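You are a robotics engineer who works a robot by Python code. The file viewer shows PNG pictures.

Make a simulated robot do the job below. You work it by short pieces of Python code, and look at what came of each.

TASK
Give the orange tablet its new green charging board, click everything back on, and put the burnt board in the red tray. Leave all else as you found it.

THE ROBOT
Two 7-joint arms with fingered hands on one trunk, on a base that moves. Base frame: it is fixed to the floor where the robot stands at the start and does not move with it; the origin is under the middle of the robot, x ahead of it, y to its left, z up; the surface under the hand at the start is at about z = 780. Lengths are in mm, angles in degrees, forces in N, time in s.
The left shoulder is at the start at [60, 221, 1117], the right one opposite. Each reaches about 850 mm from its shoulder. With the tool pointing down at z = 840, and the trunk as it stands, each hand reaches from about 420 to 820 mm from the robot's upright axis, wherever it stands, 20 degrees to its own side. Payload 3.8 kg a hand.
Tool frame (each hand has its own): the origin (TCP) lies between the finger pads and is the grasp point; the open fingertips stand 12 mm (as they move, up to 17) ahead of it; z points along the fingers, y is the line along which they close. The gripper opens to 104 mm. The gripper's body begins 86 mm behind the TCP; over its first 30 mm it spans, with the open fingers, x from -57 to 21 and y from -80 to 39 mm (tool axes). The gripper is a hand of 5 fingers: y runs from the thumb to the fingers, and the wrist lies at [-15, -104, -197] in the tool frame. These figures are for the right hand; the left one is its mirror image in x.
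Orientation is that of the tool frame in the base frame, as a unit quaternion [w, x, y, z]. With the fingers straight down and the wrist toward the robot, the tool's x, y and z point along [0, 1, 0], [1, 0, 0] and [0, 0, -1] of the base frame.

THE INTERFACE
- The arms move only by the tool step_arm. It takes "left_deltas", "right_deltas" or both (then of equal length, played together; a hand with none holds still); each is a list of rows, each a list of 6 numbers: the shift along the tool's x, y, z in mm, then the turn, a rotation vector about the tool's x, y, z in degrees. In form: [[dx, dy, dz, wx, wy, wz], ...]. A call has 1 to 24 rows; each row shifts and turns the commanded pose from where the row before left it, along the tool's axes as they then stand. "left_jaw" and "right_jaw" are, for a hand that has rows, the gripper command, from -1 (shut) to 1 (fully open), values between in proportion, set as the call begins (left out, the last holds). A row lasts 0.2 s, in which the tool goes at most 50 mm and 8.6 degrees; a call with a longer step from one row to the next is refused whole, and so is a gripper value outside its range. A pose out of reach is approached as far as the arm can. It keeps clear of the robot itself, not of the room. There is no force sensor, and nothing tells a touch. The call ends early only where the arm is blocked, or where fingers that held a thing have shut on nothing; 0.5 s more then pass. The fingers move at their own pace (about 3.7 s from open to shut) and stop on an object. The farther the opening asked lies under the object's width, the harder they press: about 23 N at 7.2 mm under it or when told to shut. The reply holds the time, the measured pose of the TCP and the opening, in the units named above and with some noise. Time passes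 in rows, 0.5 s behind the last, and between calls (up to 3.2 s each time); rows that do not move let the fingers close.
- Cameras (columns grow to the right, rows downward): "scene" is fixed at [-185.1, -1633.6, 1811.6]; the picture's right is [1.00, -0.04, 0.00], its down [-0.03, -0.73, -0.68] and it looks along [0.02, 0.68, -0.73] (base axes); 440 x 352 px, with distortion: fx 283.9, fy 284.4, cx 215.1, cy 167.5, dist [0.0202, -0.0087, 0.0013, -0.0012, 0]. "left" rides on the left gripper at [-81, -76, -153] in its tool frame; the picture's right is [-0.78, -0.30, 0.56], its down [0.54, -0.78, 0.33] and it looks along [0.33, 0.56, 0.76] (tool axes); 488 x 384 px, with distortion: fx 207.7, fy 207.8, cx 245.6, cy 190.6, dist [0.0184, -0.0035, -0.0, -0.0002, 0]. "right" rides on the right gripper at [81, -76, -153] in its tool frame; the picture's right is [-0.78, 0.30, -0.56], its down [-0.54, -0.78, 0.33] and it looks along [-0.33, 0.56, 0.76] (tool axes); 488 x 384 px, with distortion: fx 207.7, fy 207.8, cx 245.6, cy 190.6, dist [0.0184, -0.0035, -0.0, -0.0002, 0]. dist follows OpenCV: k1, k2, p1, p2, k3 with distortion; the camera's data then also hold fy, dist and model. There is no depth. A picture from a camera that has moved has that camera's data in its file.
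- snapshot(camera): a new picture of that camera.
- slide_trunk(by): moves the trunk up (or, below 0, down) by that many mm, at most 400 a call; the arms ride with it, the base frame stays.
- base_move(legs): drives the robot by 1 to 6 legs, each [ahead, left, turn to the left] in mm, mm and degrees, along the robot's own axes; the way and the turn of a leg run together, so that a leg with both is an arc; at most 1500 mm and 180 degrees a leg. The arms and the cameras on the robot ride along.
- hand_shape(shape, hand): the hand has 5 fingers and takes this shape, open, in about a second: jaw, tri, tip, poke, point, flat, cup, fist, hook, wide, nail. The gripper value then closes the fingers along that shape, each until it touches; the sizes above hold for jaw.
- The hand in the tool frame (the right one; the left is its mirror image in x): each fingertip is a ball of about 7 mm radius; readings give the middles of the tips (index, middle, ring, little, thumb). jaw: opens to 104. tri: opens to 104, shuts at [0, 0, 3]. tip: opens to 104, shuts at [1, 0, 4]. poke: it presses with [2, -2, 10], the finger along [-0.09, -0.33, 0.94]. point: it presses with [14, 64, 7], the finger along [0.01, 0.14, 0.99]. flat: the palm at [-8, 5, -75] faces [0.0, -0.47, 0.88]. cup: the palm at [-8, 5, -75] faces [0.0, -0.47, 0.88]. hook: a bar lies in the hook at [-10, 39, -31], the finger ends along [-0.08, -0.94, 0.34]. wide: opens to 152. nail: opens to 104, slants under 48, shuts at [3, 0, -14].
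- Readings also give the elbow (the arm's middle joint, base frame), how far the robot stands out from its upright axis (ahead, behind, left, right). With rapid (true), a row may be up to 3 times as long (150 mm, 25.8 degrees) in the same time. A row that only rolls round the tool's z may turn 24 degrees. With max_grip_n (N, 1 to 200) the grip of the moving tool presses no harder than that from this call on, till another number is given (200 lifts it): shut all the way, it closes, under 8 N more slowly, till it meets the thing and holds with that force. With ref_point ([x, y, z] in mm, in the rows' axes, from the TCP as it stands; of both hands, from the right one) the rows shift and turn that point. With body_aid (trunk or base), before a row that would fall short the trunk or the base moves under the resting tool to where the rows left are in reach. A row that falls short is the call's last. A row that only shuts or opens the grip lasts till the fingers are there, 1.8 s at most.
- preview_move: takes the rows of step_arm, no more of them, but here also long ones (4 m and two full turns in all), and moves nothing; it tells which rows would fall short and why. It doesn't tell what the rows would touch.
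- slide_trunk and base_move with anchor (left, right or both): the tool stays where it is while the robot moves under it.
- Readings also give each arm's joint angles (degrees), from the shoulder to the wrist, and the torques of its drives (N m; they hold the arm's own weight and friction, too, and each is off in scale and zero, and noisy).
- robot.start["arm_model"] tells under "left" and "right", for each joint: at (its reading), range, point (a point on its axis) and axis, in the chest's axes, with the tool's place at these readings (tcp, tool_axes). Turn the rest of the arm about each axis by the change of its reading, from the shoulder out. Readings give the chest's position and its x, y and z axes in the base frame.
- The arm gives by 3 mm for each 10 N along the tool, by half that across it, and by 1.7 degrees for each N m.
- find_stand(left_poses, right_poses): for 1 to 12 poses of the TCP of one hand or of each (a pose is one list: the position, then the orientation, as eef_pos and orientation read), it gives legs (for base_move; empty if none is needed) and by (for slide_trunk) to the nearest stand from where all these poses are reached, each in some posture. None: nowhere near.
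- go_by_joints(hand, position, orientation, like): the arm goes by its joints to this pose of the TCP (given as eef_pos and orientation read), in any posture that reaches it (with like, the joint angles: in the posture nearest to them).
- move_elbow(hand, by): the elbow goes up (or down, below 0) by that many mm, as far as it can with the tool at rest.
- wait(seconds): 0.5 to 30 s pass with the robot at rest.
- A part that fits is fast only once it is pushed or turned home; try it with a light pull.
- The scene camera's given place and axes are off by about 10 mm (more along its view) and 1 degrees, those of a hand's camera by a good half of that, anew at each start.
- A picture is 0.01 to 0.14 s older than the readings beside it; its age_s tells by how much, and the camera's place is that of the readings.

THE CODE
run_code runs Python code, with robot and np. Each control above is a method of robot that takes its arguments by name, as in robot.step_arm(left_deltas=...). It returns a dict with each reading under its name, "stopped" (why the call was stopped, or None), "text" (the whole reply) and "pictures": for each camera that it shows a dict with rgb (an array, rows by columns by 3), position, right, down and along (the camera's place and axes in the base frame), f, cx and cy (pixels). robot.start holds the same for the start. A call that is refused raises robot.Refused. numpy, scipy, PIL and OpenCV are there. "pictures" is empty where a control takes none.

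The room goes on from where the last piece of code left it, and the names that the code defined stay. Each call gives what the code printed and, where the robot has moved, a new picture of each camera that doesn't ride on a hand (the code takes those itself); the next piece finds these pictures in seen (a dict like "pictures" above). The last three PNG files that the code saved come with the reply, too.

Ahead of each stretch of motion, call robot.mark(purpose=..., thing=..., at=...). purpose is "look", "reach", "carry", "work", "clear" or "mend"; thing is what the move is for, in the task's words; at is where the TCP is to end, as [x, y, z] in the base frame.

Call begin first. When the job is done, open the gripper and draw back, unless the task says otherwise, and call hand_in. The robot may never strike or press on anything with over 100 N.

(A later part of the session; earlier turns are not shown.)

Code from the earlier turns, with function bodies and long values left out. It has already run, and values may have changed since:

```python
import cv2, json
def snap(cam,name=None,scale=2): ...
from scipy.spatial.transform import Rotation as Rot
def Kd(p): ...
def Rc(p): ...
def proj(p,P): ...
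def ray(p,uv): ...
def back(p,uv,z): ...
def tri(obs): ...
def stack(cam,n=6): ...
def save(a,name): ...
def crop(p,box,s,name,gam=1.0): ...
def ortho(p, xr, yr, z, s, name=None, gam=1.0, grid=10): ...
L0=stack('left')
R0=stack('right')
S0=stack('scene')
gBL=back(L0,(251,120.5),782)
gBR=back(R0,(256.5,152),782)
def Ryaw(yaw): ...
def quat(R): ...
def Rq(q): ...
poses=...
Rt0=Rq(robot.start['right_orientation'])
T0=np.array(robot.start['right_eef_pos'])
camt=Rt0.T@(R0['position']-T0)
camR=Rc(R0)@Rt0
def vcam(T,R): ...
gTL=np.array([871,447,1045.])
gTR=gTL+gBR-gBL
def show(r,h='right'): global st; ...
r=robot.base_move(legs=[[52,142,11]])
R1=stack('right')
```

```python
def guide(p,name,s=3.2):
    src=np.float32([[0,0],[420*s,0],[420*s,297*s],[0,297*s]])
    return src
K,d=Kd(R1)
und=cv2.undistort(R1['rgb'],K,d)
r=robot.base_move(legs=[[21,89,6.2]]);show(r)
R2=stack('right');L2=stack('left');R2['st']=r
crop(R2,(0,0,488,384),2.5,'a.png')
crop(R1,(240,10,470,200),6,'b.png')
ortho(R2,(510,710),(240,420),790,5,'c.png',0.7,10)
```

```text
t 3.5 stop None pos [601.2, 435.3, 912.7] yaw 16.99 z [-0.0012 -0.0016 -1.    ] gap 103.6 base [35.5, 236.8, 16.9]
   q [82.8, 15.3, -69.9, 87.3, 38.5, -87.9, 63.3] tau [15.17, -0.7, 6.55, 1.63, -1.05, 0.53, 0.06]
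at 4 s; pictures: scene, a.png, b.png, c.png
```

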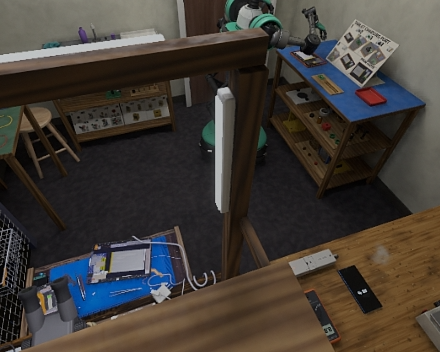

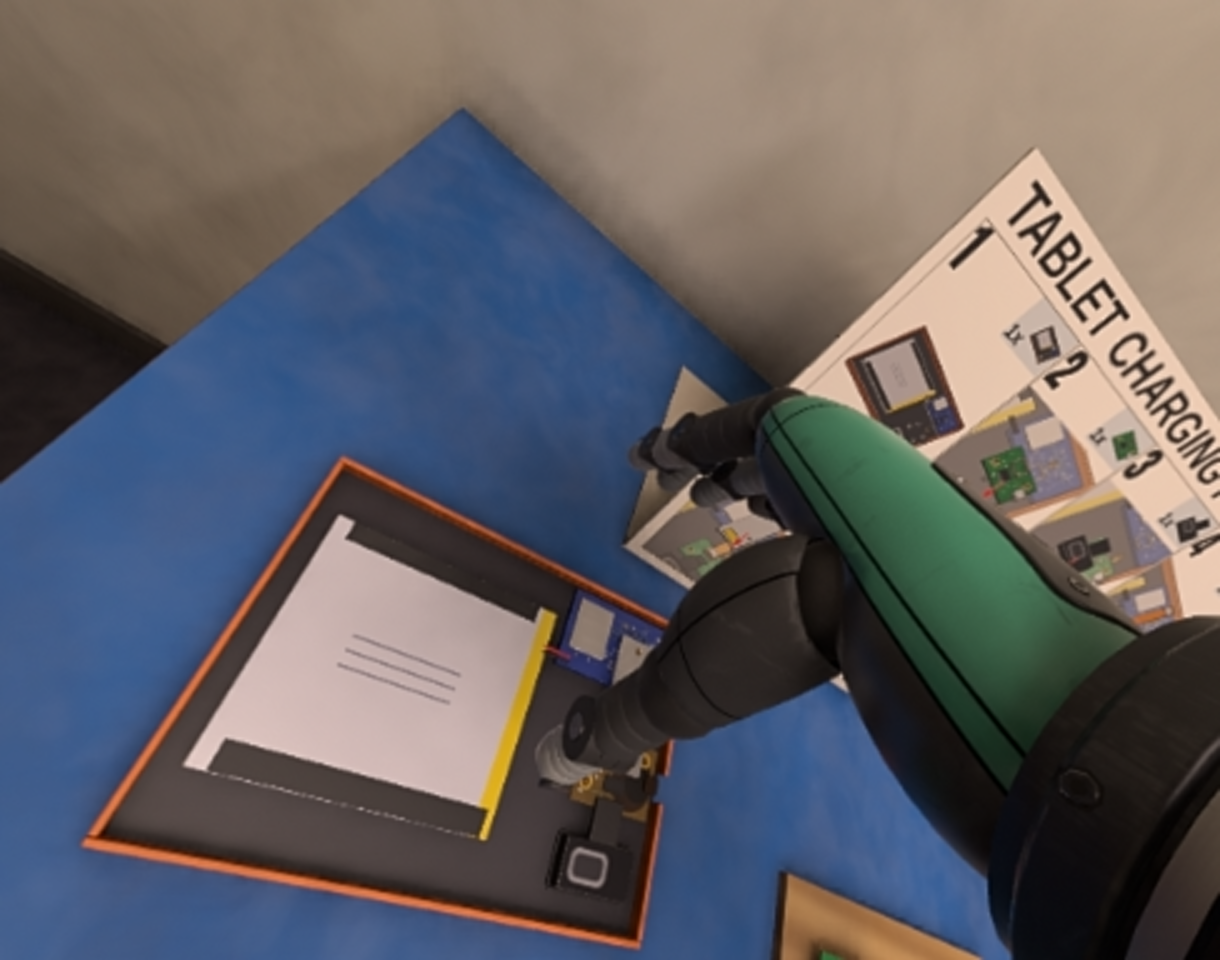

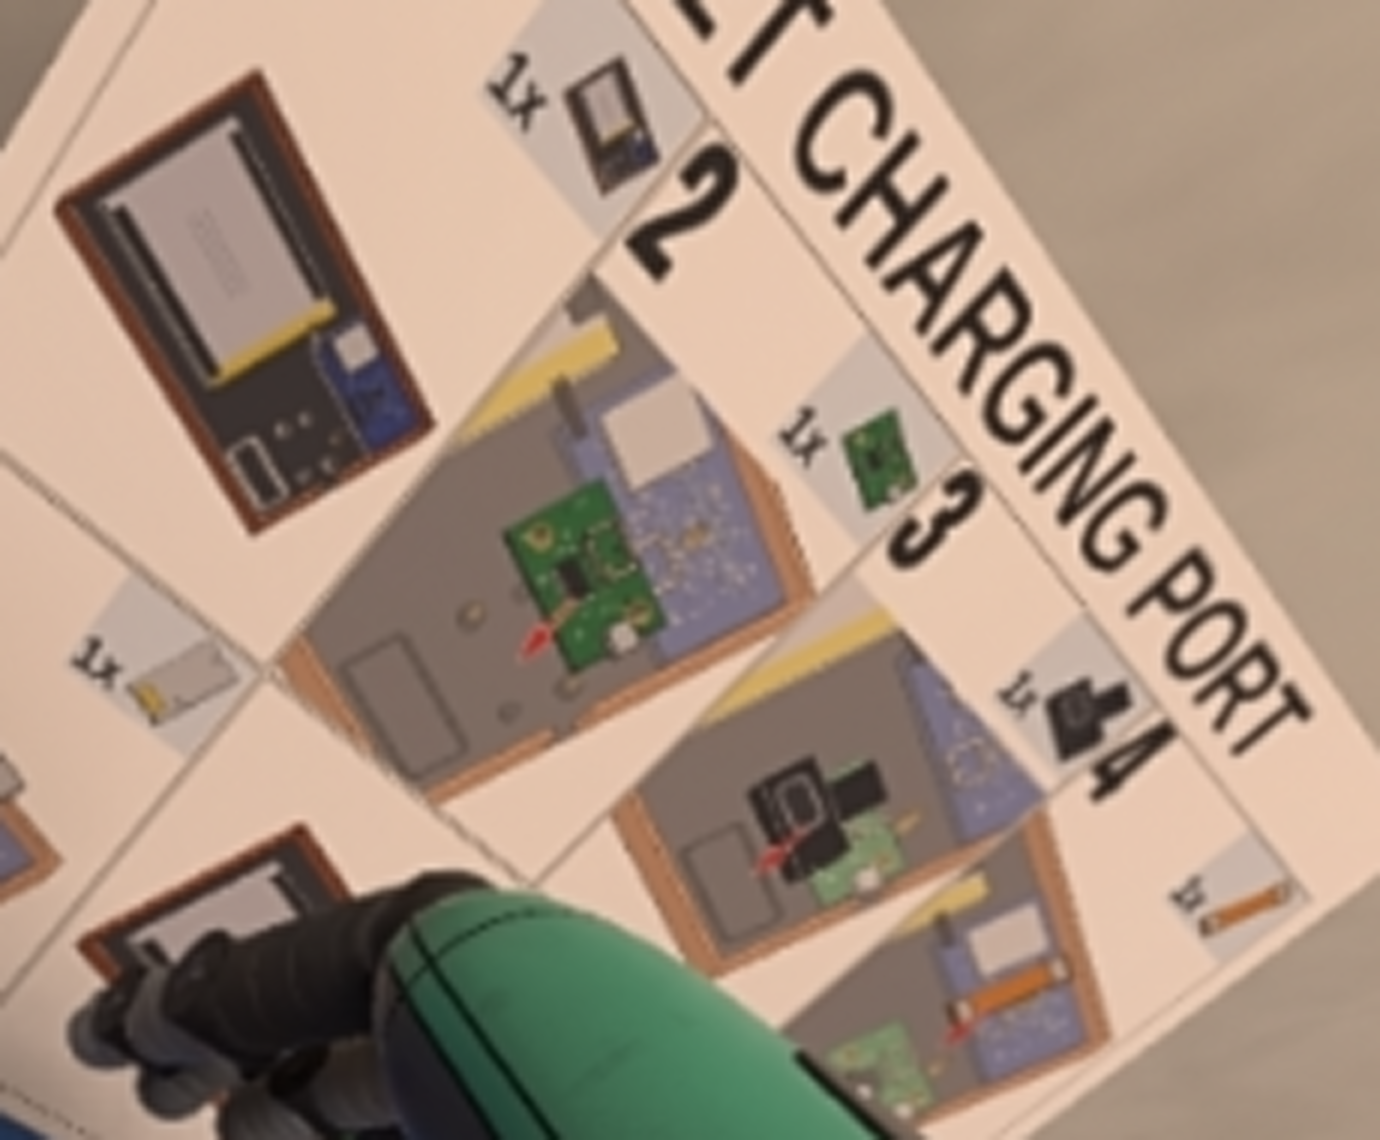

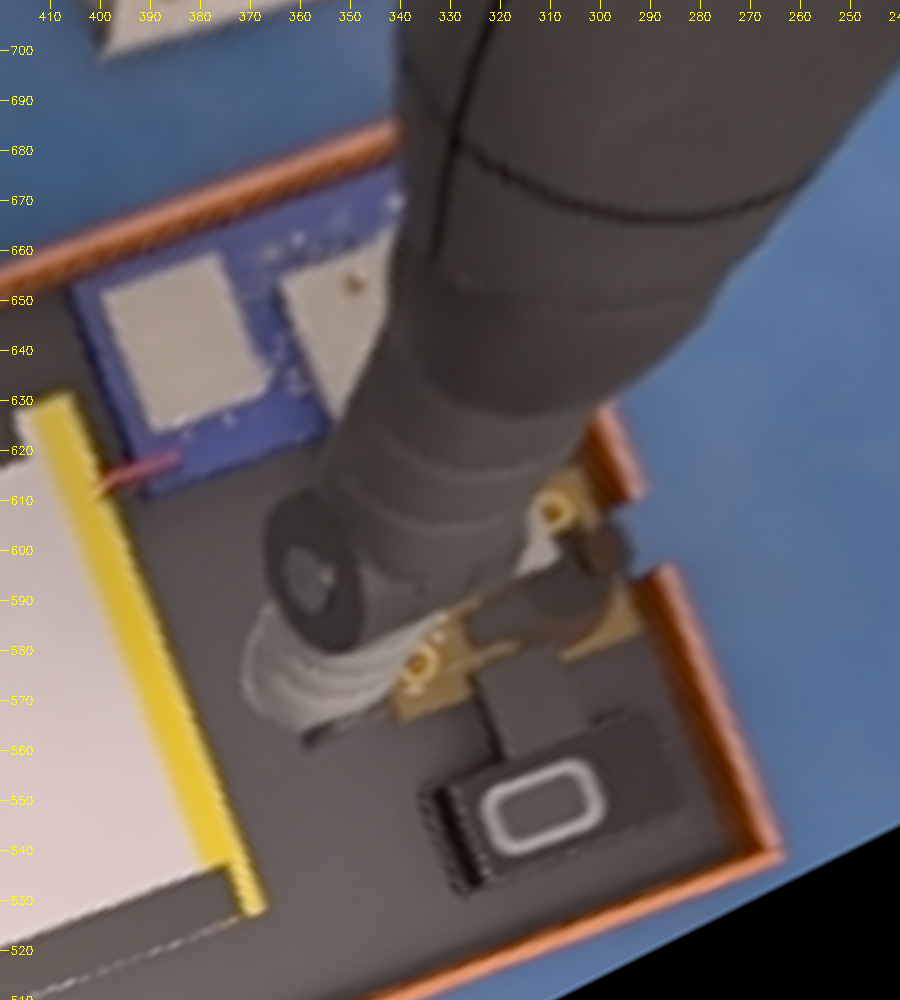

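```python
def o2px(p,c,r_,xr=(510,710),yr=(240,420),z=790,s=5): return proj(p,[xr[1]-r_/s,yr[1]-c/s,z])
for n,a,b in [('pin1',(360,293),(353,283)),('shTL',(284,288),(279,275)),('ringR',(567,518),(553,510)),('ringL',(430,671),(418,663)),('spk',(546,817),(543,808)),('corner',(788,869),(786,860)),('canTL',(114,303),(101,293)),('canBL',(166,441),(156,433)),('blueBL',(170,505),(150,497)),('boardBL',(416,728),(398,722)),('batt',(274,919),(267,911))]:
    X,e=tri([(R1,o2px(R1,*a)),(R2,o2px(R2,*b))]);print(n,X.round(1),e)
from scipy.spatial.transform import Slerp
cmd={'right':(np.array(st['right_eef_pos']),Rq(st['right_orientation'])),'left':(np.array(st['left_eef_pos']),Rq(st['left_orientation']))}
def mkrows(wps,h='right',step=40,astep=8,start=None):
    P,R=start or cmd[h];rows=[]
    for w in wps:
        P1=np.array(w[0],float);R1_=w[1] if w[1] is not None else R
        s=w[2] if len(w)>2 else step
        rv=Rot.from_matrix(R.T@R1_).as_rotvec(degrees=True)
        n=max(1,int(np.ceil(np.linalg.norm(P1-P)/s-1e-6)),int(np.ceil(np.linalg.norm(rv)/astep-1e-6)))
        d=(P1-P)/n
        for i in range(n):
            rows.append([float(x) for x in np.r_[R.T@d,rv/n]]);R=R@Rot.from_rotvec(rv/n,degrees=True).as_matrix()
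        P=P1;R=R1_
    return rows,(P,R)
rows,_=mkrows([((622,335,850),Ryaw(111.7)),((622,335,780),None)])
print(robot.preview_move(right_deltas=rows)['text'])
rows,_=mkrows([((595,320,790),Ryaw(21.7),200),((595,320,850),None,200),((830,-100,850),Ryaw(-10),100),((830,-100,780),None,200)],astep=30)
print(robot.preview_move(right_deltas=rows)['text'])
print(st['text'])
```

```text
pin1 [653.6 348.2 787.6] [array([ 0.4, -0.6]), array([-0.3,  0.6])]
shTL [654.4 363.5 788.5] [array([ 0.5, -0.8]), array([-0.4,  0.7])]
ringR [608.9 305.9 784.8] [array([ 0.4, -0.7]), array([-0.3,  0.7])]
ringL [577.5 333.9 785.8] [array([ 0.5, -0.8]), array([-0.3,  0.8])]
spk [547.5 310.9 789.5] [array([ 0.5, -0.9]), array([-0.3,  0.9])]
corner [537.1 262.6 790. ] [array([ 0.4, -0.9]), array([-0.2,  0.9])]
canTL [652.6 398.2 785.5] [array([ 0.5, -0.7]), array([-0.4,  0.6])]
canBL [623.9 387.5 786.6] [array([ 0.5, -0.6]), array([-0.3,  0.6])]
blueBL [612.2 387.2 782.7] [array([ 0.6, -0.8]), array([-0.4,  0.7])]
boardBL [566.1 336.7 783.4] [array([ 0.5, -0.8]), array([-0.3,  0.7])]
batt [527.1 365.5 788. ] [array([ 0.7, -0.9]), array([-0.4,  0.9])]
every row is in reach
right fingertips at the last pose, as now bent (base frame): [[594.0, 387.0, 778.0], [609.0, 394.0, 777.0], [625.0, 401.0, 781.0], [640.0, 404.0, 800.0], [642.0, 281.0, 778.0]]
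every row is in reach
right fingertips at the last pose, as now bent (base frame): [[886.0, -104.0, 777.0], [884.0, -121.0, 776.0], [881.0, -138.0, 780.0], [876.0, -152.0, 799.0], [769.0, -90.0, 778.0]]
time: 3.5
left_eef_pos: [274.7, 733.3, 972.6]
left_orientation: [0.0, 0.596, 0.803, 0.0]
left_finger_gap: 103.6
left_shape: jaw
left_fingertips: [[-5.5, 57.8, 3.2], [10.9, 59.0, 4.1], [28.1, 60.0, 0.2], [42.8, 56.0, -18.8], [0.0, -59.0, 1.6]]
left_joint angles: [-1.5, 46.0, 47.6, 135.1, 63.7, -102.5, 8.7]
left_joint torques: [3.96, 9.27, 4.54, 2.46, -0.27, 0.93, -0.07]
left_elbow: [-51.2, 674.7, 929.1]
right_eef_pos: [601.2, 435.3, 912.7]
right_orientation: [0.0, 0.595, 0.804, -0.001]
right_finger_gap: 103.6
right_shape: jaw
right_fingertips: [[5.9, 58.0, 2.9], [-11.4, 58.8, 3.5], [-27.8, 59.6, 0.6], [-43.0, 57.2, -18.2], [0.3, -59.0, 1.8]]
right_joint angles: [82.8, 15.3, -69.9, 87.3, 38.5, -87.9, 63.3]
right_joint torques: [15.17, -0.7, 6.55, 1.63, -1.05, 0.53, 0.06]
right_elbow: [440.4, 75.7, 1040.8]
trunk travel left (down, up): [-197.0, 259.0]
robot x, y, heading: [35.5, 236.8, 16.9]
stands out: [671.0, 377.0, 515.0, 344.0]
chest position: [59.4, 242.6, 1123.4]
chest axes: [[0.9422, 0.2856, -0.1753], [-0.29, 0.957, 0.0009], [0.168, 0.05, 0.9845]]
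at 4 s; pictures: scene
```

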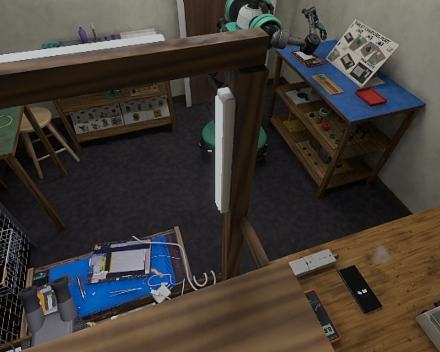

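```python
def go(wps,gap=None,h='right',step=40,astep=8,extra=0,quiet=False,**kw):
    rows,end=mkrows(wps,h,step,astep)
    rows+= [[0.]*6]*extra
    a={h+'_deltas':rows}
    if gap is not None: a[h+'_jaw']=float(np.clip(2*gap/104-1,-1,1))
    r=robot.step_arm(**a,**kw)
    cmd[h]=end
    if r['stopped']:
        print(r['text']);cmd[h]=(np.array(r[h+'_eef_pos']),Rq(r[h+'_orientation']))
    global st;st=r
    if not quiet:
        show(r,h);print('   cmd',end[0].round(1),'err',(np.array(r[h+'_eef_pos'])-end[0]).round(1),'tips',r[h+'_fingertips'][0],r[h+'_fingertips'][4])
    return r
V={}
def view(name,cam='right',n=6):
    p=stack(cam,n);p['st']=st;p['cmd']=cmd[cam];V[name]=p;return p
robot.mark(purpose="reach",thing="metal shield over the charging board",at=[622,335,845])
r=robot.hand_shape(shape='nail',hand='right');show(r);print(r['right_fingertips'])
go([((622,375,880),Ryaw(55))],gap=42);p=view('a1');crop(p,(0,0,488,384),2.5,'a.png')
go([((622,335,845),Ryaw(111.7))]);p=view('a2');crop(p,(0,0,488,384),2.5,'b.png')
print(st['text'])
```

```text
t 4.4 stop None pos [600.2, 436.9, 913.4] yaw 16.83 z [ 0.  0. -1.] gap 97.8 base [35.5, 236.8, 16.9]
   q [82.8, 15.3, -69.9, 87.4, 38.5, -87.9, 63.3] tau [14.9, -1.51, 6.39, 1.74, -0.95, 0.49, 0.0]
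[[0.1, 58.1, 1.5], [-8.8, -4.4, -41.4], [-25.3, -7.8, -50.4], [-36.5, -9.5, -56.1], [0.3, -59.0, 1.8]]
t 6.0 stop None pos [621.4, 375.1, 881.2] yaw 54.83 z [ 0.0037  0.0051 -1.    ] gap 46.1 base [35.5, 236.8, 16.9]
   q [76.5, 32.1, -65.2, 91.1, 60.3, -65.2, 15.7] tau [13.9, -0.12, 7.13, 1.92, -0.36, 0.83, 0.06]
   cmd [622. 375. 880.] err [-0.6  0.1  1.2] tips [1.3, 25.1, -14.2] [1.5, -33.4, -8.9]
t 8.0 stop None pos [619.4, 336.3, 845.7] yaw 111.90 z [-0.0039  0.0094 -0.9999] gap 43.2 base [35.5, 236.8, 16.9]
   q [76.1, 26.1, -60.3, 64.7, 96.3, -79.6, -65.0] tau [16.17, 0.56, 5.66, 2.09, 0.39, 0.39, 0.14]
   cmd [622. 335. 845.] err [-2.6  1.3  0.7] tips [0.4, 28.6, -13.9] [1.3, -29.3, -15.6]
time: 8.0
left_eef_pos: [272.8, 734.9, 973.1]
left_orientation: [-0.001, 0.596, 0.803, 0.0]
left_finger_gap: 103.6
left_shape: jaw
left_fingertips: [[-5.5, 57.8, 3.2], [10.9, 59.0, 4.1], [28.1, 60.0, 0.2], [42.8, 56.0, -18.8], [0.0, -59.0, 1.6]]
left_joint angles: [-1.5, 45.9, 47.5, 135.1, 63.6, -102.5, 8.7]
left_joint torques: [4.17, 9.6, 5.01, 2.3, -0.16, 0.88, -0.13]
left_elbow: [-51.2, 674.7, 929.1]
right_eef_pos: [619.4, 336.3, 845.7]
right_orientation: [-0.001, -0.19, 0.982, 0.005]
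right_finger_gap: 43.2
right_shape: nail
right_fingertips: [[0.4, 28.6, -13.9], [-9.1, -3.6, -47.3], [-25.1, -6.9, -56.0], [-35.9, -8.3, -61.5], [1.3, -29.3, -15.6]]
right_joint angles: [76.1, 26.1, -60.3, 64.7, 96.3, -79.6, -65.0]
right_joint torques: [16.17, 0.56, 5.66, 2.09, 0.39, 0.39, 0.14]
right_elbow: [435.4, 16.2, 1017.3]
right joints allow a turn about the tool's z of: [210.0, -40.0]
trunk travel left (down, up): [-197.0, 259.0]
robot x, y, heading: [35.5, 236.8, 16.9]
stands out: [661.0, 377.0, 515.0, 405.0]
chest position: [58.0, 243.4, 1123.9]
chest axes: [[0.9422, 0.2855, -0.1754], [-0.29, 0.957, -0.0001], [0.1678, 0.051, 0.9845]]
at 8 s; pictures: scene, a.png, b.png
```

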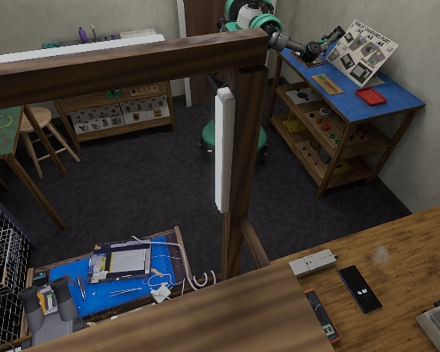

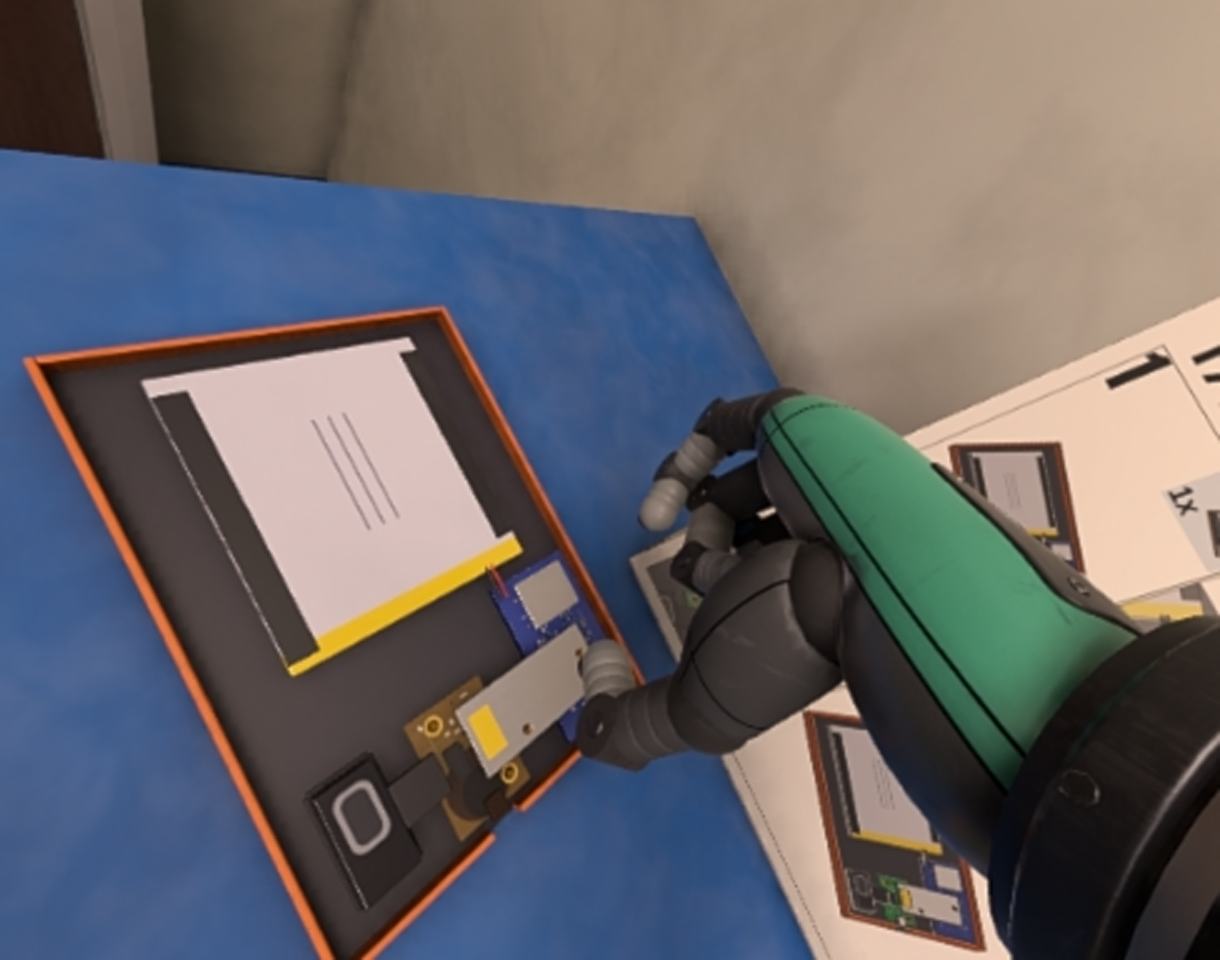

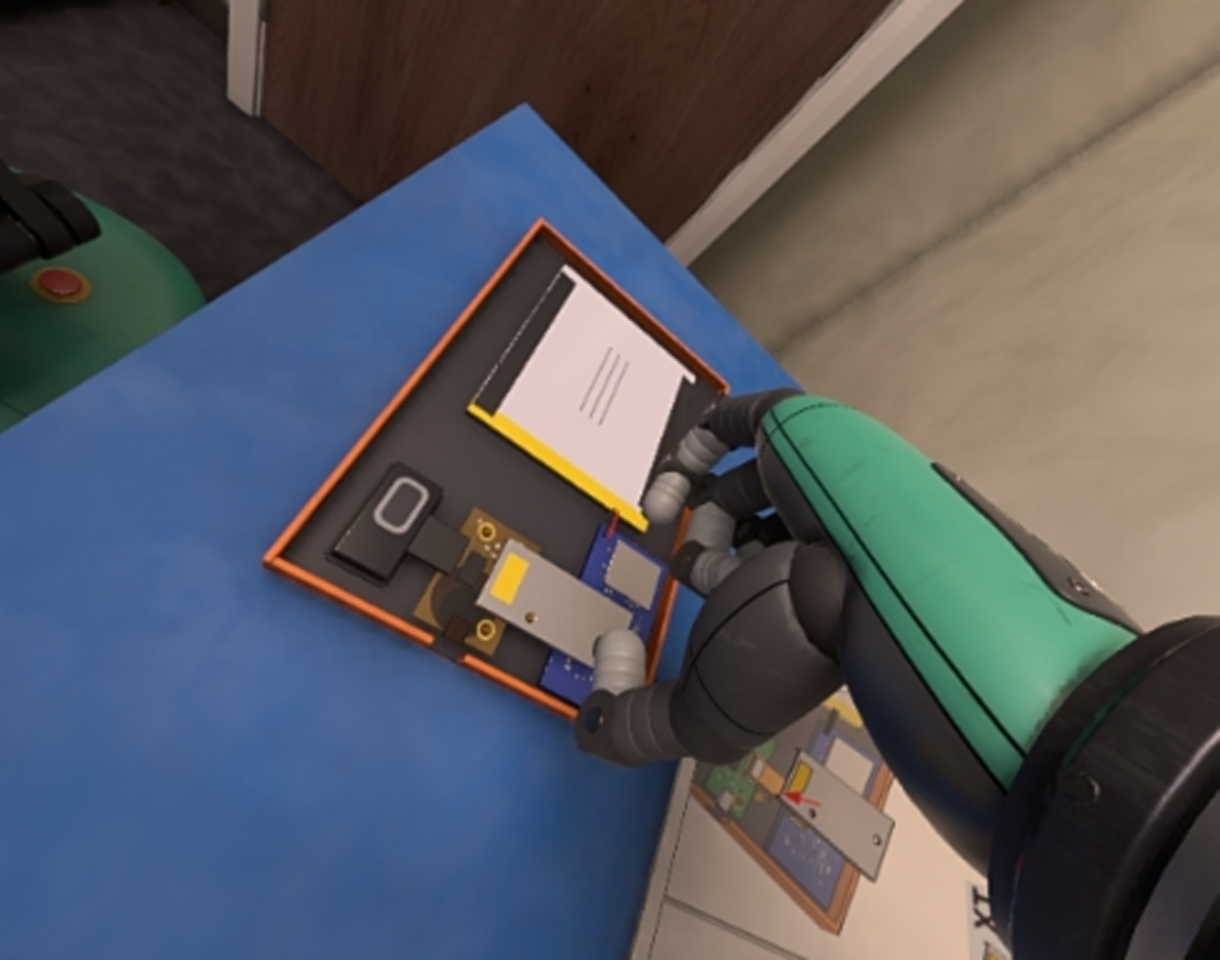

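```python
TH=21.7;O=np.array([600.,320.,0])
Ru=Rot.from_euler('z',TH,degrees=True).as_matrix()
def W(u,v=None,z=None):
    a=np.array([u,v,z],float) if v is not None else np.asarray(u,float)
    return a@Ru.T+O
def U(P): return (np.asarray(P,float)-O)@Ru
def RY(a): return Ryaw(TH+a)
def orthoU(p,ur,vr,z,s,name=None,gam=0.7,grid=10):
    us=ur[1]-np.arange(int((ur[1]-ur[0])*s)+1)/s;vs=vr[1]-np.arange(int((vr[1]-vr[0])*s)+1)/s
    X,Y=np.meshgrid(us,vs,indexing='ij')
    uv=proj(p,W(np.stack([X,Y,np.full_like(X,z)],-1))).astype(np.float32)
    a=cv2.remap(p['rgb'].astype(np.float32),uv[...,0],uv[...,1],cv2.INTER_CUBIC)
    a=255*(np.clip(a,0,255)/255)**gam
    if grid:
        a=np.ascontiguousarray(a.astype(np.uint8))
        for x in np.arange(np.ceil(ur[0]/grid)*grid,ur[1],grid):
            r=int(round((ur[1]-x)*s));cv2.putText(a,str(int(x)),(2,r+4),0,0.38,(255,255,0))
            for y in np.arange(np.ceil(vr[0]/grid)*grid,vr[1],grid):
                c=int(round((vr[1]-y)*s));cv2.drawMarker(a,(c,r),(0,255,255),cv2.MARKER_CROSS,4,1)
        for y in np.arange(np.ceil(vr[0]/grid)*grid,vr[1],grid):
            c=int(round((vr[1]-y)*s));cv2.putText(a,str(int(y)),(c-10,12),0,0.38,(255,255,0))
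    if name: save(a,name)
    return a
V['R1']=R1;V['R2']=R2;V['R0']=R0
save(np.hstack([orthoU(V[k],(-85,85),(-40,70),786,5) for k in ('a1','a2')]),'a.png')
for k in ('R1','R2','a1','a2'):
    p=V[k];Rt=Rq(p['st']['right_orientation']);T=np.array(p['st']['right_eef_pos'])
    print(k,(Rt.T@(p['position']-T)).round(2),(Rc(p)@Rt).round(4).tolist())
for i in range(4):
    q=robot.snapshot(camera='right')['pictures']['right'];print(q['position'],q['along'])
```

```text
R1 [  81.87  -76.82 -152.79] [[-0.776, 0.2947, -0.5577], [-0.5335, -0.7782, 0.3313], [-0.3363, 0.5547, 0.7611]]
R2 [  81.96  -76.05 -154.98] [[-0.7777, 0.293, -0.556], [-0.5319, -0.7782, 0.334], [-0.3349, 0.5555, 0.7611]]
a1 [  83.34  -76.23 -153.49] [[-0.775, 0.2968, -0.5579], [-0.5363, -0.776, 0.332], [-0.3343, 0.5566, 0.7606]]
a2 [  80.51  -75.89 -154.28] [[-0.7755, 0.2972, -0.557], [-0.5352, -0.7774, 0.3305], [-0.3348, 0.5545, 0.7619]]
[573.6 234.4 999.2] [ 0.1009  0.6465 -0.7562]
[573.6 234.4 999.2] [ 0.1009  0.6465 -0.7562]
[573.6 234.4 999.2] [ 0.1009  0.6465 -0.7562]
[573.6 234.4 999.2] [ 0.1009  0.6465 -0.7562]
at 8 s; pictures: a.png
```

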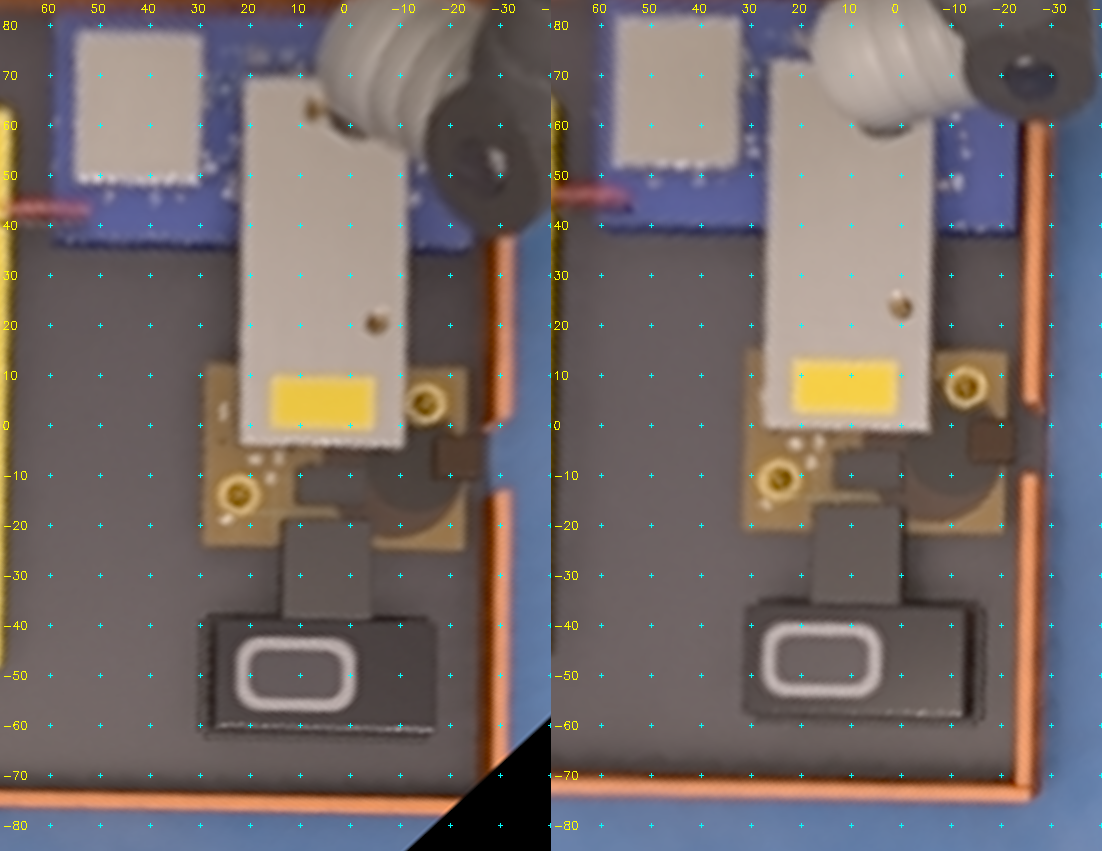

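```python
r=robot.wait(seconds=0.5);show(r)
p=view('a2b');Rt=Rq(r['right_orientation']);T=np.array(r['right_eef_pos'])
print(p['position'],(Rt.T@(p['position']-T)).round(2),(Rc(p)@Rt).round(4).tolist())
print(np.abs(V['a2']['rgb']-p['rgb']).mean())
def patch(p,X,half=7,s=4):
    return orthoU(p,(X[0]-half,X[0]+half+1e-6),(X[1]-half,X[1]+half+1e-6),X[2],s,gam=0.7,grid=0).astype(np.float32)
def match(pref,X,p,half=6,srch=8,s=4):
    t=patch(pref,X,half,s);im=patch(p,X,half+srch,s)
    c=cv2.matchTemplate(im,t,cv2.TM_CCOEFF_NORMED)
    i,j=np.unravel_index(c.argmax(),c.shape)
    if not(0<i<c.shape[0]-1 and 0<j<c.shape[1]-1): return None,0
    di=0.5*(c[i-1,j]-c[i+1,j])/(c[i-1,j]-2*c[i,j]+c[i+1,j]);dj=0.5*(c[i,j-1]-c[i,j+1])/(c[i,j-1]-2*c[i,j]+c[i,j+1])
    Y=np.array([X[0]-((i+di)/s-srch),X[1]-((j+dj)/s-srch),X[2]])
    return proj(p,W(Y)),c[i,j]
save(np.vstack([orthoU(V[k],(-90,100),(-45,220),789,3,grid=20) for k in ('a1','a2')]),'a.png')
crop(p,(215,170,305,310),8,'b.png',0.7)
for t in r['right_fingertips']: print(proj(p,T+Rt@np.array(t)), (proj(p,T+Rt@np.array(t))-[215,170]+0.5)*8)
```

```text
t 8.5 stop None pos [619.5, 336.2, 845.7] yaw 111.68 z [-0.0031  0.0055 -1.    ] gap 43.2 base [35.5, 236.8, 16.9]
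   q [76.1, 26.1, -60.4, 64.7, 96.2, -79.6, -64.7] tau [15.98, 1.21, 5.76, 2.94, 0.36, 0.44, -0.01]
[574.4 235.8 999.2] [  79.12  -75.68 -153.91] [[-0.775, 0.295, -0.5589], [-0.536, -0.7753, 0.3341], [-0.3347, 0.5586, 0.7588]]
1.9423859
[260.31441804 199.45361448] [366.51534435 239.62891583]
[287.06698647 227.91430285] [580.53589179 467.31442278]
[310.97434271 240.36347857] [771.79474165 566.90782857]
[327.37739871 248.06476736] [903.01918968 628.51813888]
[241.20829867 259.55768686] [213.66638939 720.4614949 ]
at 9 s; pictures: scene, a.png, b.png
```

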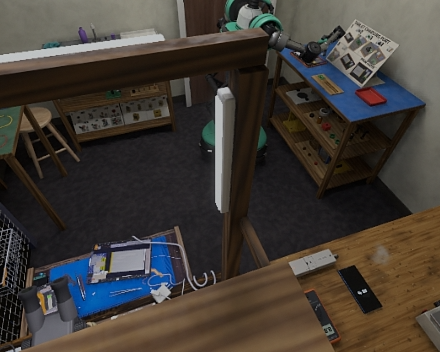

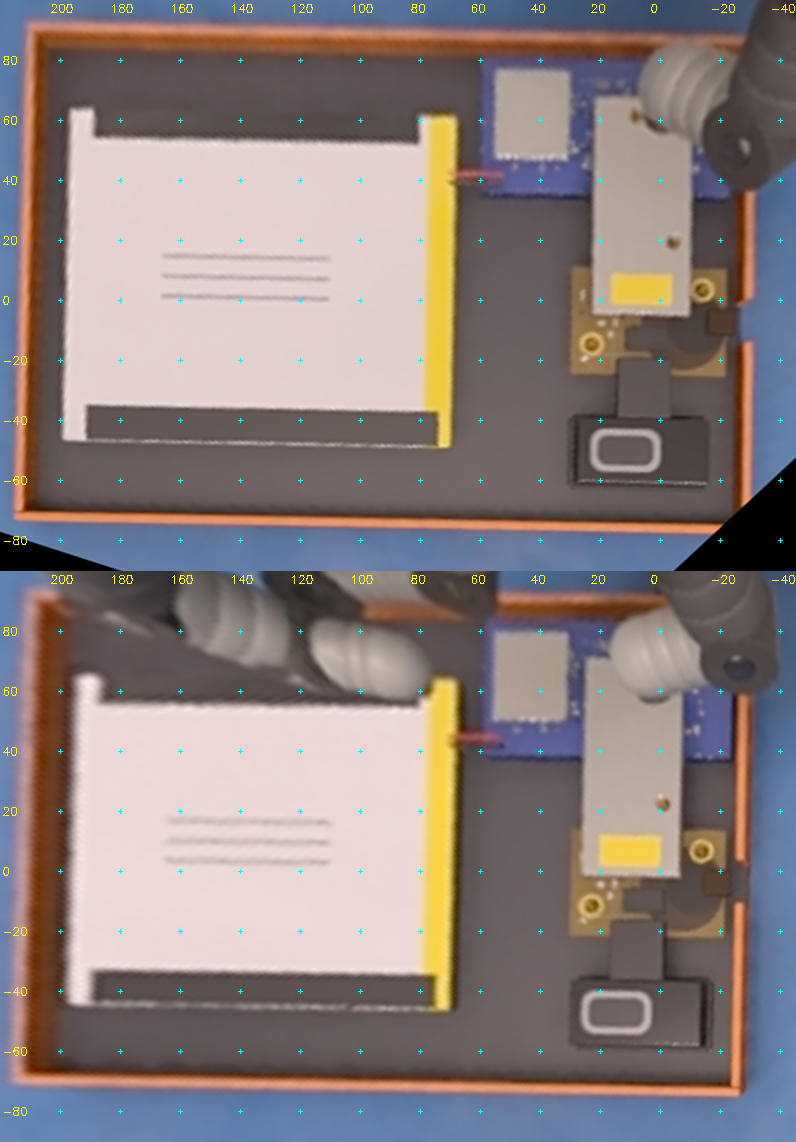

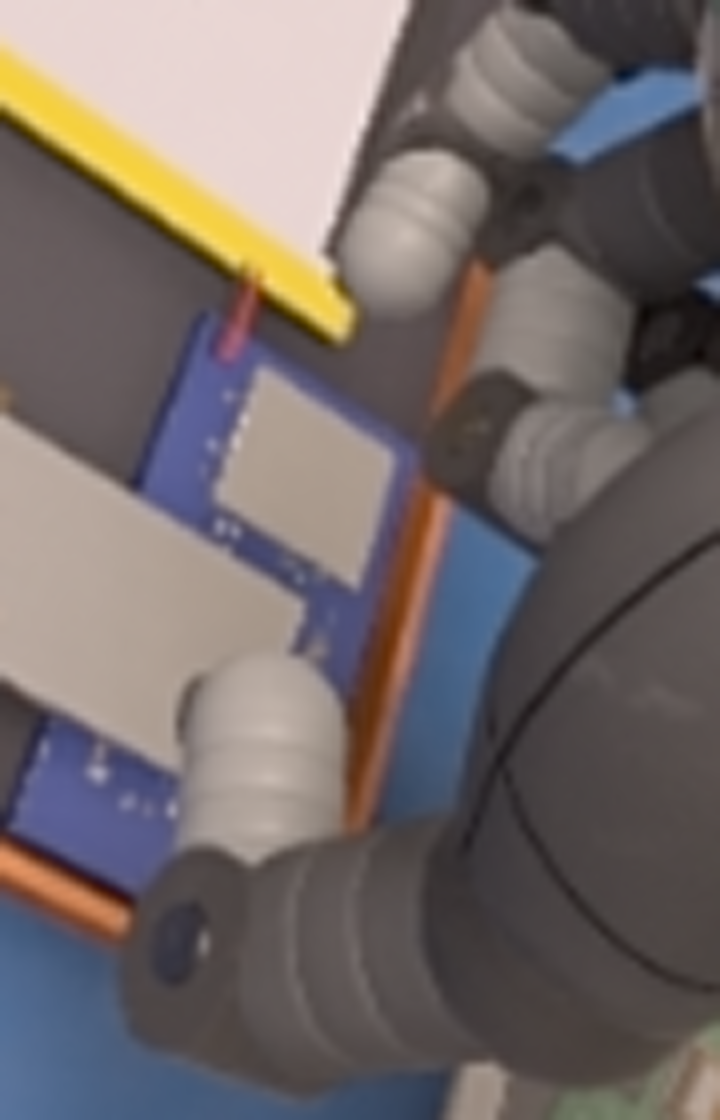

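```python
from scipy.optimize import least_squares
def Uat(p,X,z): # re-level a point picked at height X[2] in view p
    return U(back(p,proj(p,W(X)),z))
A=V['a1']
feat={'ringL':((-13.7,22.4,786),786,5),'ringR':((4.5,-15.2,786),786,4),'label':((4.5,5.3,786),790,11),'oval':((-49.8,10.8,786),791,12),
 'canBL':((48,55,786),787,4),'canTL':((79,55,786),787,4),'canBR':((48,30,786),787,5),'canTR':((79,29.5,786),787,4),'bBL':((-24,29.5,786),786,5),'bBR':((-25,-23,786),786,3),
 'bat1':((-37,75,789),789,6),'bat2':((-35,191.5,789),789,6),'bat3':((54.5,189,789),789,6),'bat4':((52,79.5,789),789,6),'tx1':((7,110,789),789,10),'tx2':((8,166,789),789,10)}
vis={'R1':set(feat)-{'bat2','bat3','tx2'},'R2':set(feat)-{'ringL','ringR','label'},'a1':set(feat),'a2':set(feat)-{'bat4'},'a2b':set(feat)-{'bat4'}}
OBS=[];X0={}
for n,(X,z,h) in feat.items():
    X=Uat(A,X,z);X0[n]=X
    for k in vis:
        if n in vis[k]:
            uv,c=match(A,X,V[k],h,6)
            if uv is not None and c>0.8: OBS.append((k,n,uv))
            else: print('bad',k,n,c)
def tcp_of(p): return np.array(p['st']['right_eef_pos']),Rq(p['st']['right_orientation'])
Mn=np.array([[-0.776,0.2955,-0.5572],[-0.5345,-0.777,0.3325],[-0.3347,0.556,0.761]]);u_,_,v_=np.linalg.svd(Mn);Mn=u_@v_
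tn=np.array([81,-76,-153.])
def mkcam(p,pos,M):
    q=dict(p);q['position']=pos;q['right'],q['down'],q['along']=M;return q
TIPS=[(np.array([0.4,28.6,-13.9]),np.array([264.5,202.0])),(np.array([1.3,-29.3,-15.6]),np.array([247.6,260.4]))]
def BA(mode,usetips=True,verbose=True,sig={}):
    ks=sorted({o[0] for o in OBS});ns=sorted({o[1] for o in OBS})
    def base(k):
        p=V[k]
        if mode=='tcp': return tcp_of(p)
        u_,_,v_=np.linalg.svd(Rc(p).T@Mn);R=u_@v_
        return p['position']-R@tn,R
    B={k:base(k) for k in ks}
    def cams(x):
        t=tn+x[:3];M=Mn@Rot.from_rotvec(x[3:6],degrees=True).as_matrix();C={}
        for i,k in enumerate(ks):
            T,R=B[k];d=x[6+6*i:12+6*i];T=T+d[:3];R=Rot.from_rotvec(d[3:],degrees=True).as_matrix()@R
            C[k]=mkcam(V[k],T+R@t,M@R.T)
        return t,M,C
    idx={k:[j for j,o in enumerate(OBS) if o[0]==k] for k in ks}
    def res(x):
        t,M,C=cams(x);X=x[6+6*len(ks):].reshape(-1,3);o=[]
        for k in ks:
            o.append(((proj(C[k],W(X[[ns.index(OBS[j][1]) for j in idx[k]]]))-np.array([OBS[j][2] for j in idx[k]]))/0.15).ravel())
        o.append(x[:3]/4);o.append(x[3:6]/0.6)
        for i,k in enumerate(ks):
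            s=sig.get(k,(2,0.25) if k[0]=='R' else (0.5,0.15))
            o.append(x[6+6*i:9+6*i]/s[0]);o.append(x[9+6*i:12+6*i]/s[1])
        if usetips:
            c=mkcam(A,t,M)
            for P,uv in TIPS:o.append((proj(c,P)-uv)/0.7)
        return np.concatenate(o)
    x0=np.r_[np.zeros(6+6*len(ks)),np.ravel([X0[n] for n in ns])]
    s=least_squares(res,x0,loss='soft_l1',f_scale=2);x=s.x
    t,M,C=cams(x);X=dict(zip(ns,x[6+6*len(ks):].reshape(-1,3)))
    sd=np.sqrt(np.diag(np.linalg.inv(s.jac.T@s.jac)))
    if verbose:
        print(mode,usetips,'cost',round(s.cost,1),'rms px',(0.15*np.sqrt(np.mean(s.fun[:2*len(OBS)]**2))).round(3),'mount',x[:6].round(2),'sd',sd[:6].round(2),sd[-3:].round(2))
        for i,k in enumerate(ks): print('  ',k,x[6+6*i:12+6*i].round(2))
        print('  tips',[(proj(mkcam(A,t,M),P)-uv).round(1) for P,uv in TIPS])
        print('  ',{n:X[n].round(1).tolist() for n in ns})
    return t,M,C,X
for m in('tcp','cam'):
    for ut in (False,True): out=BA(m,ut)
```

```text
tcp False cost 14.3 rms px 0.058 mount [ 5.49 -2.25 -0.08  0.48  0.63 -0.1 ] sd [1.66 1.56 4.   0.19 0.19 0.49] [1.55 1.9  4.81]
   R1 [ 0.72 -0.09 -0.54  0.06  0.07 -0.02]
   R2 [ 0.5  -0.72 -0.32 -0.13  0.14 -0.15]
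   a1 [-0.17  0.11 -0.14  0.02 -0.13  0.19]
   a2 [ 0.09 -0.01  0.02 -0.02  0.04 -0.07]
   a2b [ 0.   -0.05  0.18  0.04  0.01 -0.04]
  tips [array([ 0.5, -1. ]), array([ 0.2, -0.2])]
   {'bBL': [-24.8, 30.3, 788.8], 'bBR': [-25.8, -21.3, 789.6], 'bat1': [-37.7, 75.4, 789.9], 'bat2': [-35.6, 191.1, 789.5], 'bat3': [54.4, 189.4, 789.3], 'bat4': [52.0, 79.8, 789.4], 'canBL': [46.6, 55.6, 789.6], 'canBR': [46.6, 30.6, 789.4], 'canTL': [77.4, 55.3, 789.6], 'canTR': [77.1, 30.3, 790.0], 'label': [1.7, 7.7, 794.4], 'oval': [-50.8, 12.9, 792.8], 'ringL': [-14.6, 23.2, 788.5], 'ringR': [3.5, -14.2, 788.5], 'tx1': [6.6, 110.3, 789.4], 'tx2': [7.5, 166.0, 789.6]}
tcp True cost 14.7 rms px 0.058 mount [ 6.14 -2.35 -1.46  0.47  0.63 -0.14] sd [1.22 1.1  1.58 0.18 0.19 0.42] [1.3  1.43 1.3 ]
   R1 [ 0.4  -0.52 -0.34  0.06  0.07 -0.02]
   R2 [ 0.23 -0.6  -0.14 -0.13  0.14 -0.15]
   a1 [-0.21  0.06 -0.08  0.02 -0.13  0.19]
   a2 [ 0.13  0.03 -0.03 -0.02  0.04 -0.08]
   a2b [ 0.04 -0.01  0.14  0.03  0.01 -0.04]
  tips [array([ 0.1, -0.4]), array([-0.2,  0.1])]
   {'bBL': [-25.2, 30.5, 789.4], 'bBR': [-26.3, -21.3, 790.1], 'bat1': [-38.1, 75.8, 790.4], 'bat2': [-35.9, 191.9, 790.1], 'bat3': [54.4, 190.2, 789.8], 'bat4': [51.9, 80.2, 789.9], 'canBL': [46.5, 55.9, 790.1], 'canBR': [46.5, 30.8, 789.9], 'canTL': [77.5, 55.6, 790.1], 'canTR': [77.1, 30.4, 790.5], 'label': [1.4, 7.8, 795.0], 'oval': [-51.3, 13.1, 793.3], 'ringL': [-14.9, 23.4, 789.0], 'ringR': [3.2, -14.1, 789.0], 'tx1': [6.4, 110.8, 789.9], 'tx2': [7.3, 166.7, 790.1]}
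cam False cost 18.1 rms px 0.058 mount [ 4.53 -0.11  0.15  0.51  0.53  0.13] sd [1.73 1.6  4.   0.19 0.2  0.49] [1.61 1.98 4.9 ]
   R1 [-0.02  2.28  0.31  0.12  0.07  0.1 ]
   R2 [-1.53  0.24 -1.23 -0.18  0.19  0.05]
   a1 [ 0.23 -0.1   0.16  0.03 -0.16  0.12]
   a2 [ 0.38  0.7   0.01  0.08  0.07 -0.09]
   a2b [-0.55 -0.78 -0.12 -0.08 -0.01 -0.08]
  tips [array([-0.2,  1. ]), array([-1.1,  2.7])]
   {'bBL': [-23.5, 32.8, 790.1], 'bBR': [-24.3, -18.7, 790.7], 'bat1': [-36.6, 77.7, 791.2], 'bat2': [-35.0, 193.1, 791.0], 'bat3': [54.8, 191.8, 790.7], 'bat4': [52.8, 82.6, 790.7], 'canBL': [47.6, 58.4, 790.8], 'canBR': [47.7, 33.5, 790.6], 'canTL': [78.4, 58.3, 790.8], 'canTR': [78.2, 33.3, 791.2], 'label': [3.0, 10.4, 795.6], 'oval': [-49.4, 15.4, 793.9], 'ringL': [-13.3, 25.8, 789.7], 'ringR': [5.0, -11.4, 789.6], 'tx1': [7.4, 112.8, 790.7], 'tx2': [8.1, 168.3, 791.0]}
cam True cost 20.5 rms px 0.058 mount [ 4.51 -2.16  0.11  0.61  0.5   0.32] sd [1.24 1.21 1.62 0.19 0.19 0.45] [1.38 1.44 1.38]
   R1 [1.14 1.45 0.59 0.11 0.06 0.09]
   R2 [-0.99  0.23 -0.85 -0.13  0.21  0.06]
   a1 [ 0.64  0.09  0.29  0.04 -0.18  0.12]
   a2 [ 0.1   0.56 -0.07  0.07  0.06 -0.08]
   a2b [-0.83 -0.92 -0.2  -0.09 -0.02 -0.07]
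  tips [array([ 0.5, -0.1]), array([-0.3,  0.9])]
   {'bBL': [-24.0, 31.9, 788.6], 'bBR': [-24.6, -19.9, 789.1], 'bat1': [-37.3, 77.1, 789.9], 'bat2': [-36.2, 193.2, 789.9], 'bat3': [54.2, 192.2, 789.6], 'bat4': [52.7, 82.3, 789.4], 'canBL': [47.5, 57.9, 789.5], 'canBR': [47.7, 32.9, 789.2], 'canTL': [78.5, 57.9, 789.5], 'canTR': [78.4, 32.7, 789.8], 'label': [2.8, 9.5, 794.2], 'oval': [-50.0, 14.3, 792.5], 'ringL': [-13.7, 24.9, 788.2], 'ringR': [4.8, -12.5, 788.1], 'tx1': [6.9, 112.5, 789.5], 'tx2': [7.3, 168.4, 789.9]}
at 9 s; pictures: none, as the robot has not moved
```

```python
mt,mM,C,X=BA('tcp',True,False)
XW={n:W(x) for n,x in X.items()};X0W={n:W(x) for n,x in X0.items()}
TH=20.6;Ru=Rot.from_euler('z',TH,degrees=True).as_matrix()
X={n:U(x) for n,x in XW.items()};X0=dict(X)
print({n:x.round(1).tolist() for n,x in X.items()})
save(np.hstack([orthoU(C[k],(-15,85),(-32,36),795,7) for k in ('R1','a1','a2')]),'a.png')
save(np.hstack([orthoU(C[k],(-82,18),(-32,36),789,7) for k in ('R1','a1','a2')]),'b.png')
crop(V['a2'],(100,175,270,300),8,'c.png',0.6)
```

```text
{'bBL': [-25.8, 30.0, 789.4], 'bBR': [-25.8, -21.8, 790.1], 'bat1': [-39.6, 75.1, 790.4], 'bat2': [-39.6, 191.2, 790.1], 'bat3': [50.8, 191.2, 789.8], 'bat4': [50.4, 81.2, 789.9], 'canBL': [45.4, 56.7, 790.1], 'canBR': [45.9, 31.7, 789.9], 'canTL': [76.4, 57.1, 790.1], 'canTR': [76.5, 31.9, 790.5], 'label': [1.3, 7.9, 795.0], 'oval': [-51.6, 12.1, 793.3], 'ringL': [-15.4, 23.1, 789.0], 'ringR': [3.5, -14.1, 789.0], 'tx1': [4.3, 110.9, 789.9], 'tx2': [4.1, 166.8, 790.1]}
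at 9 s; pictures: a.png, b.png, c.png
```

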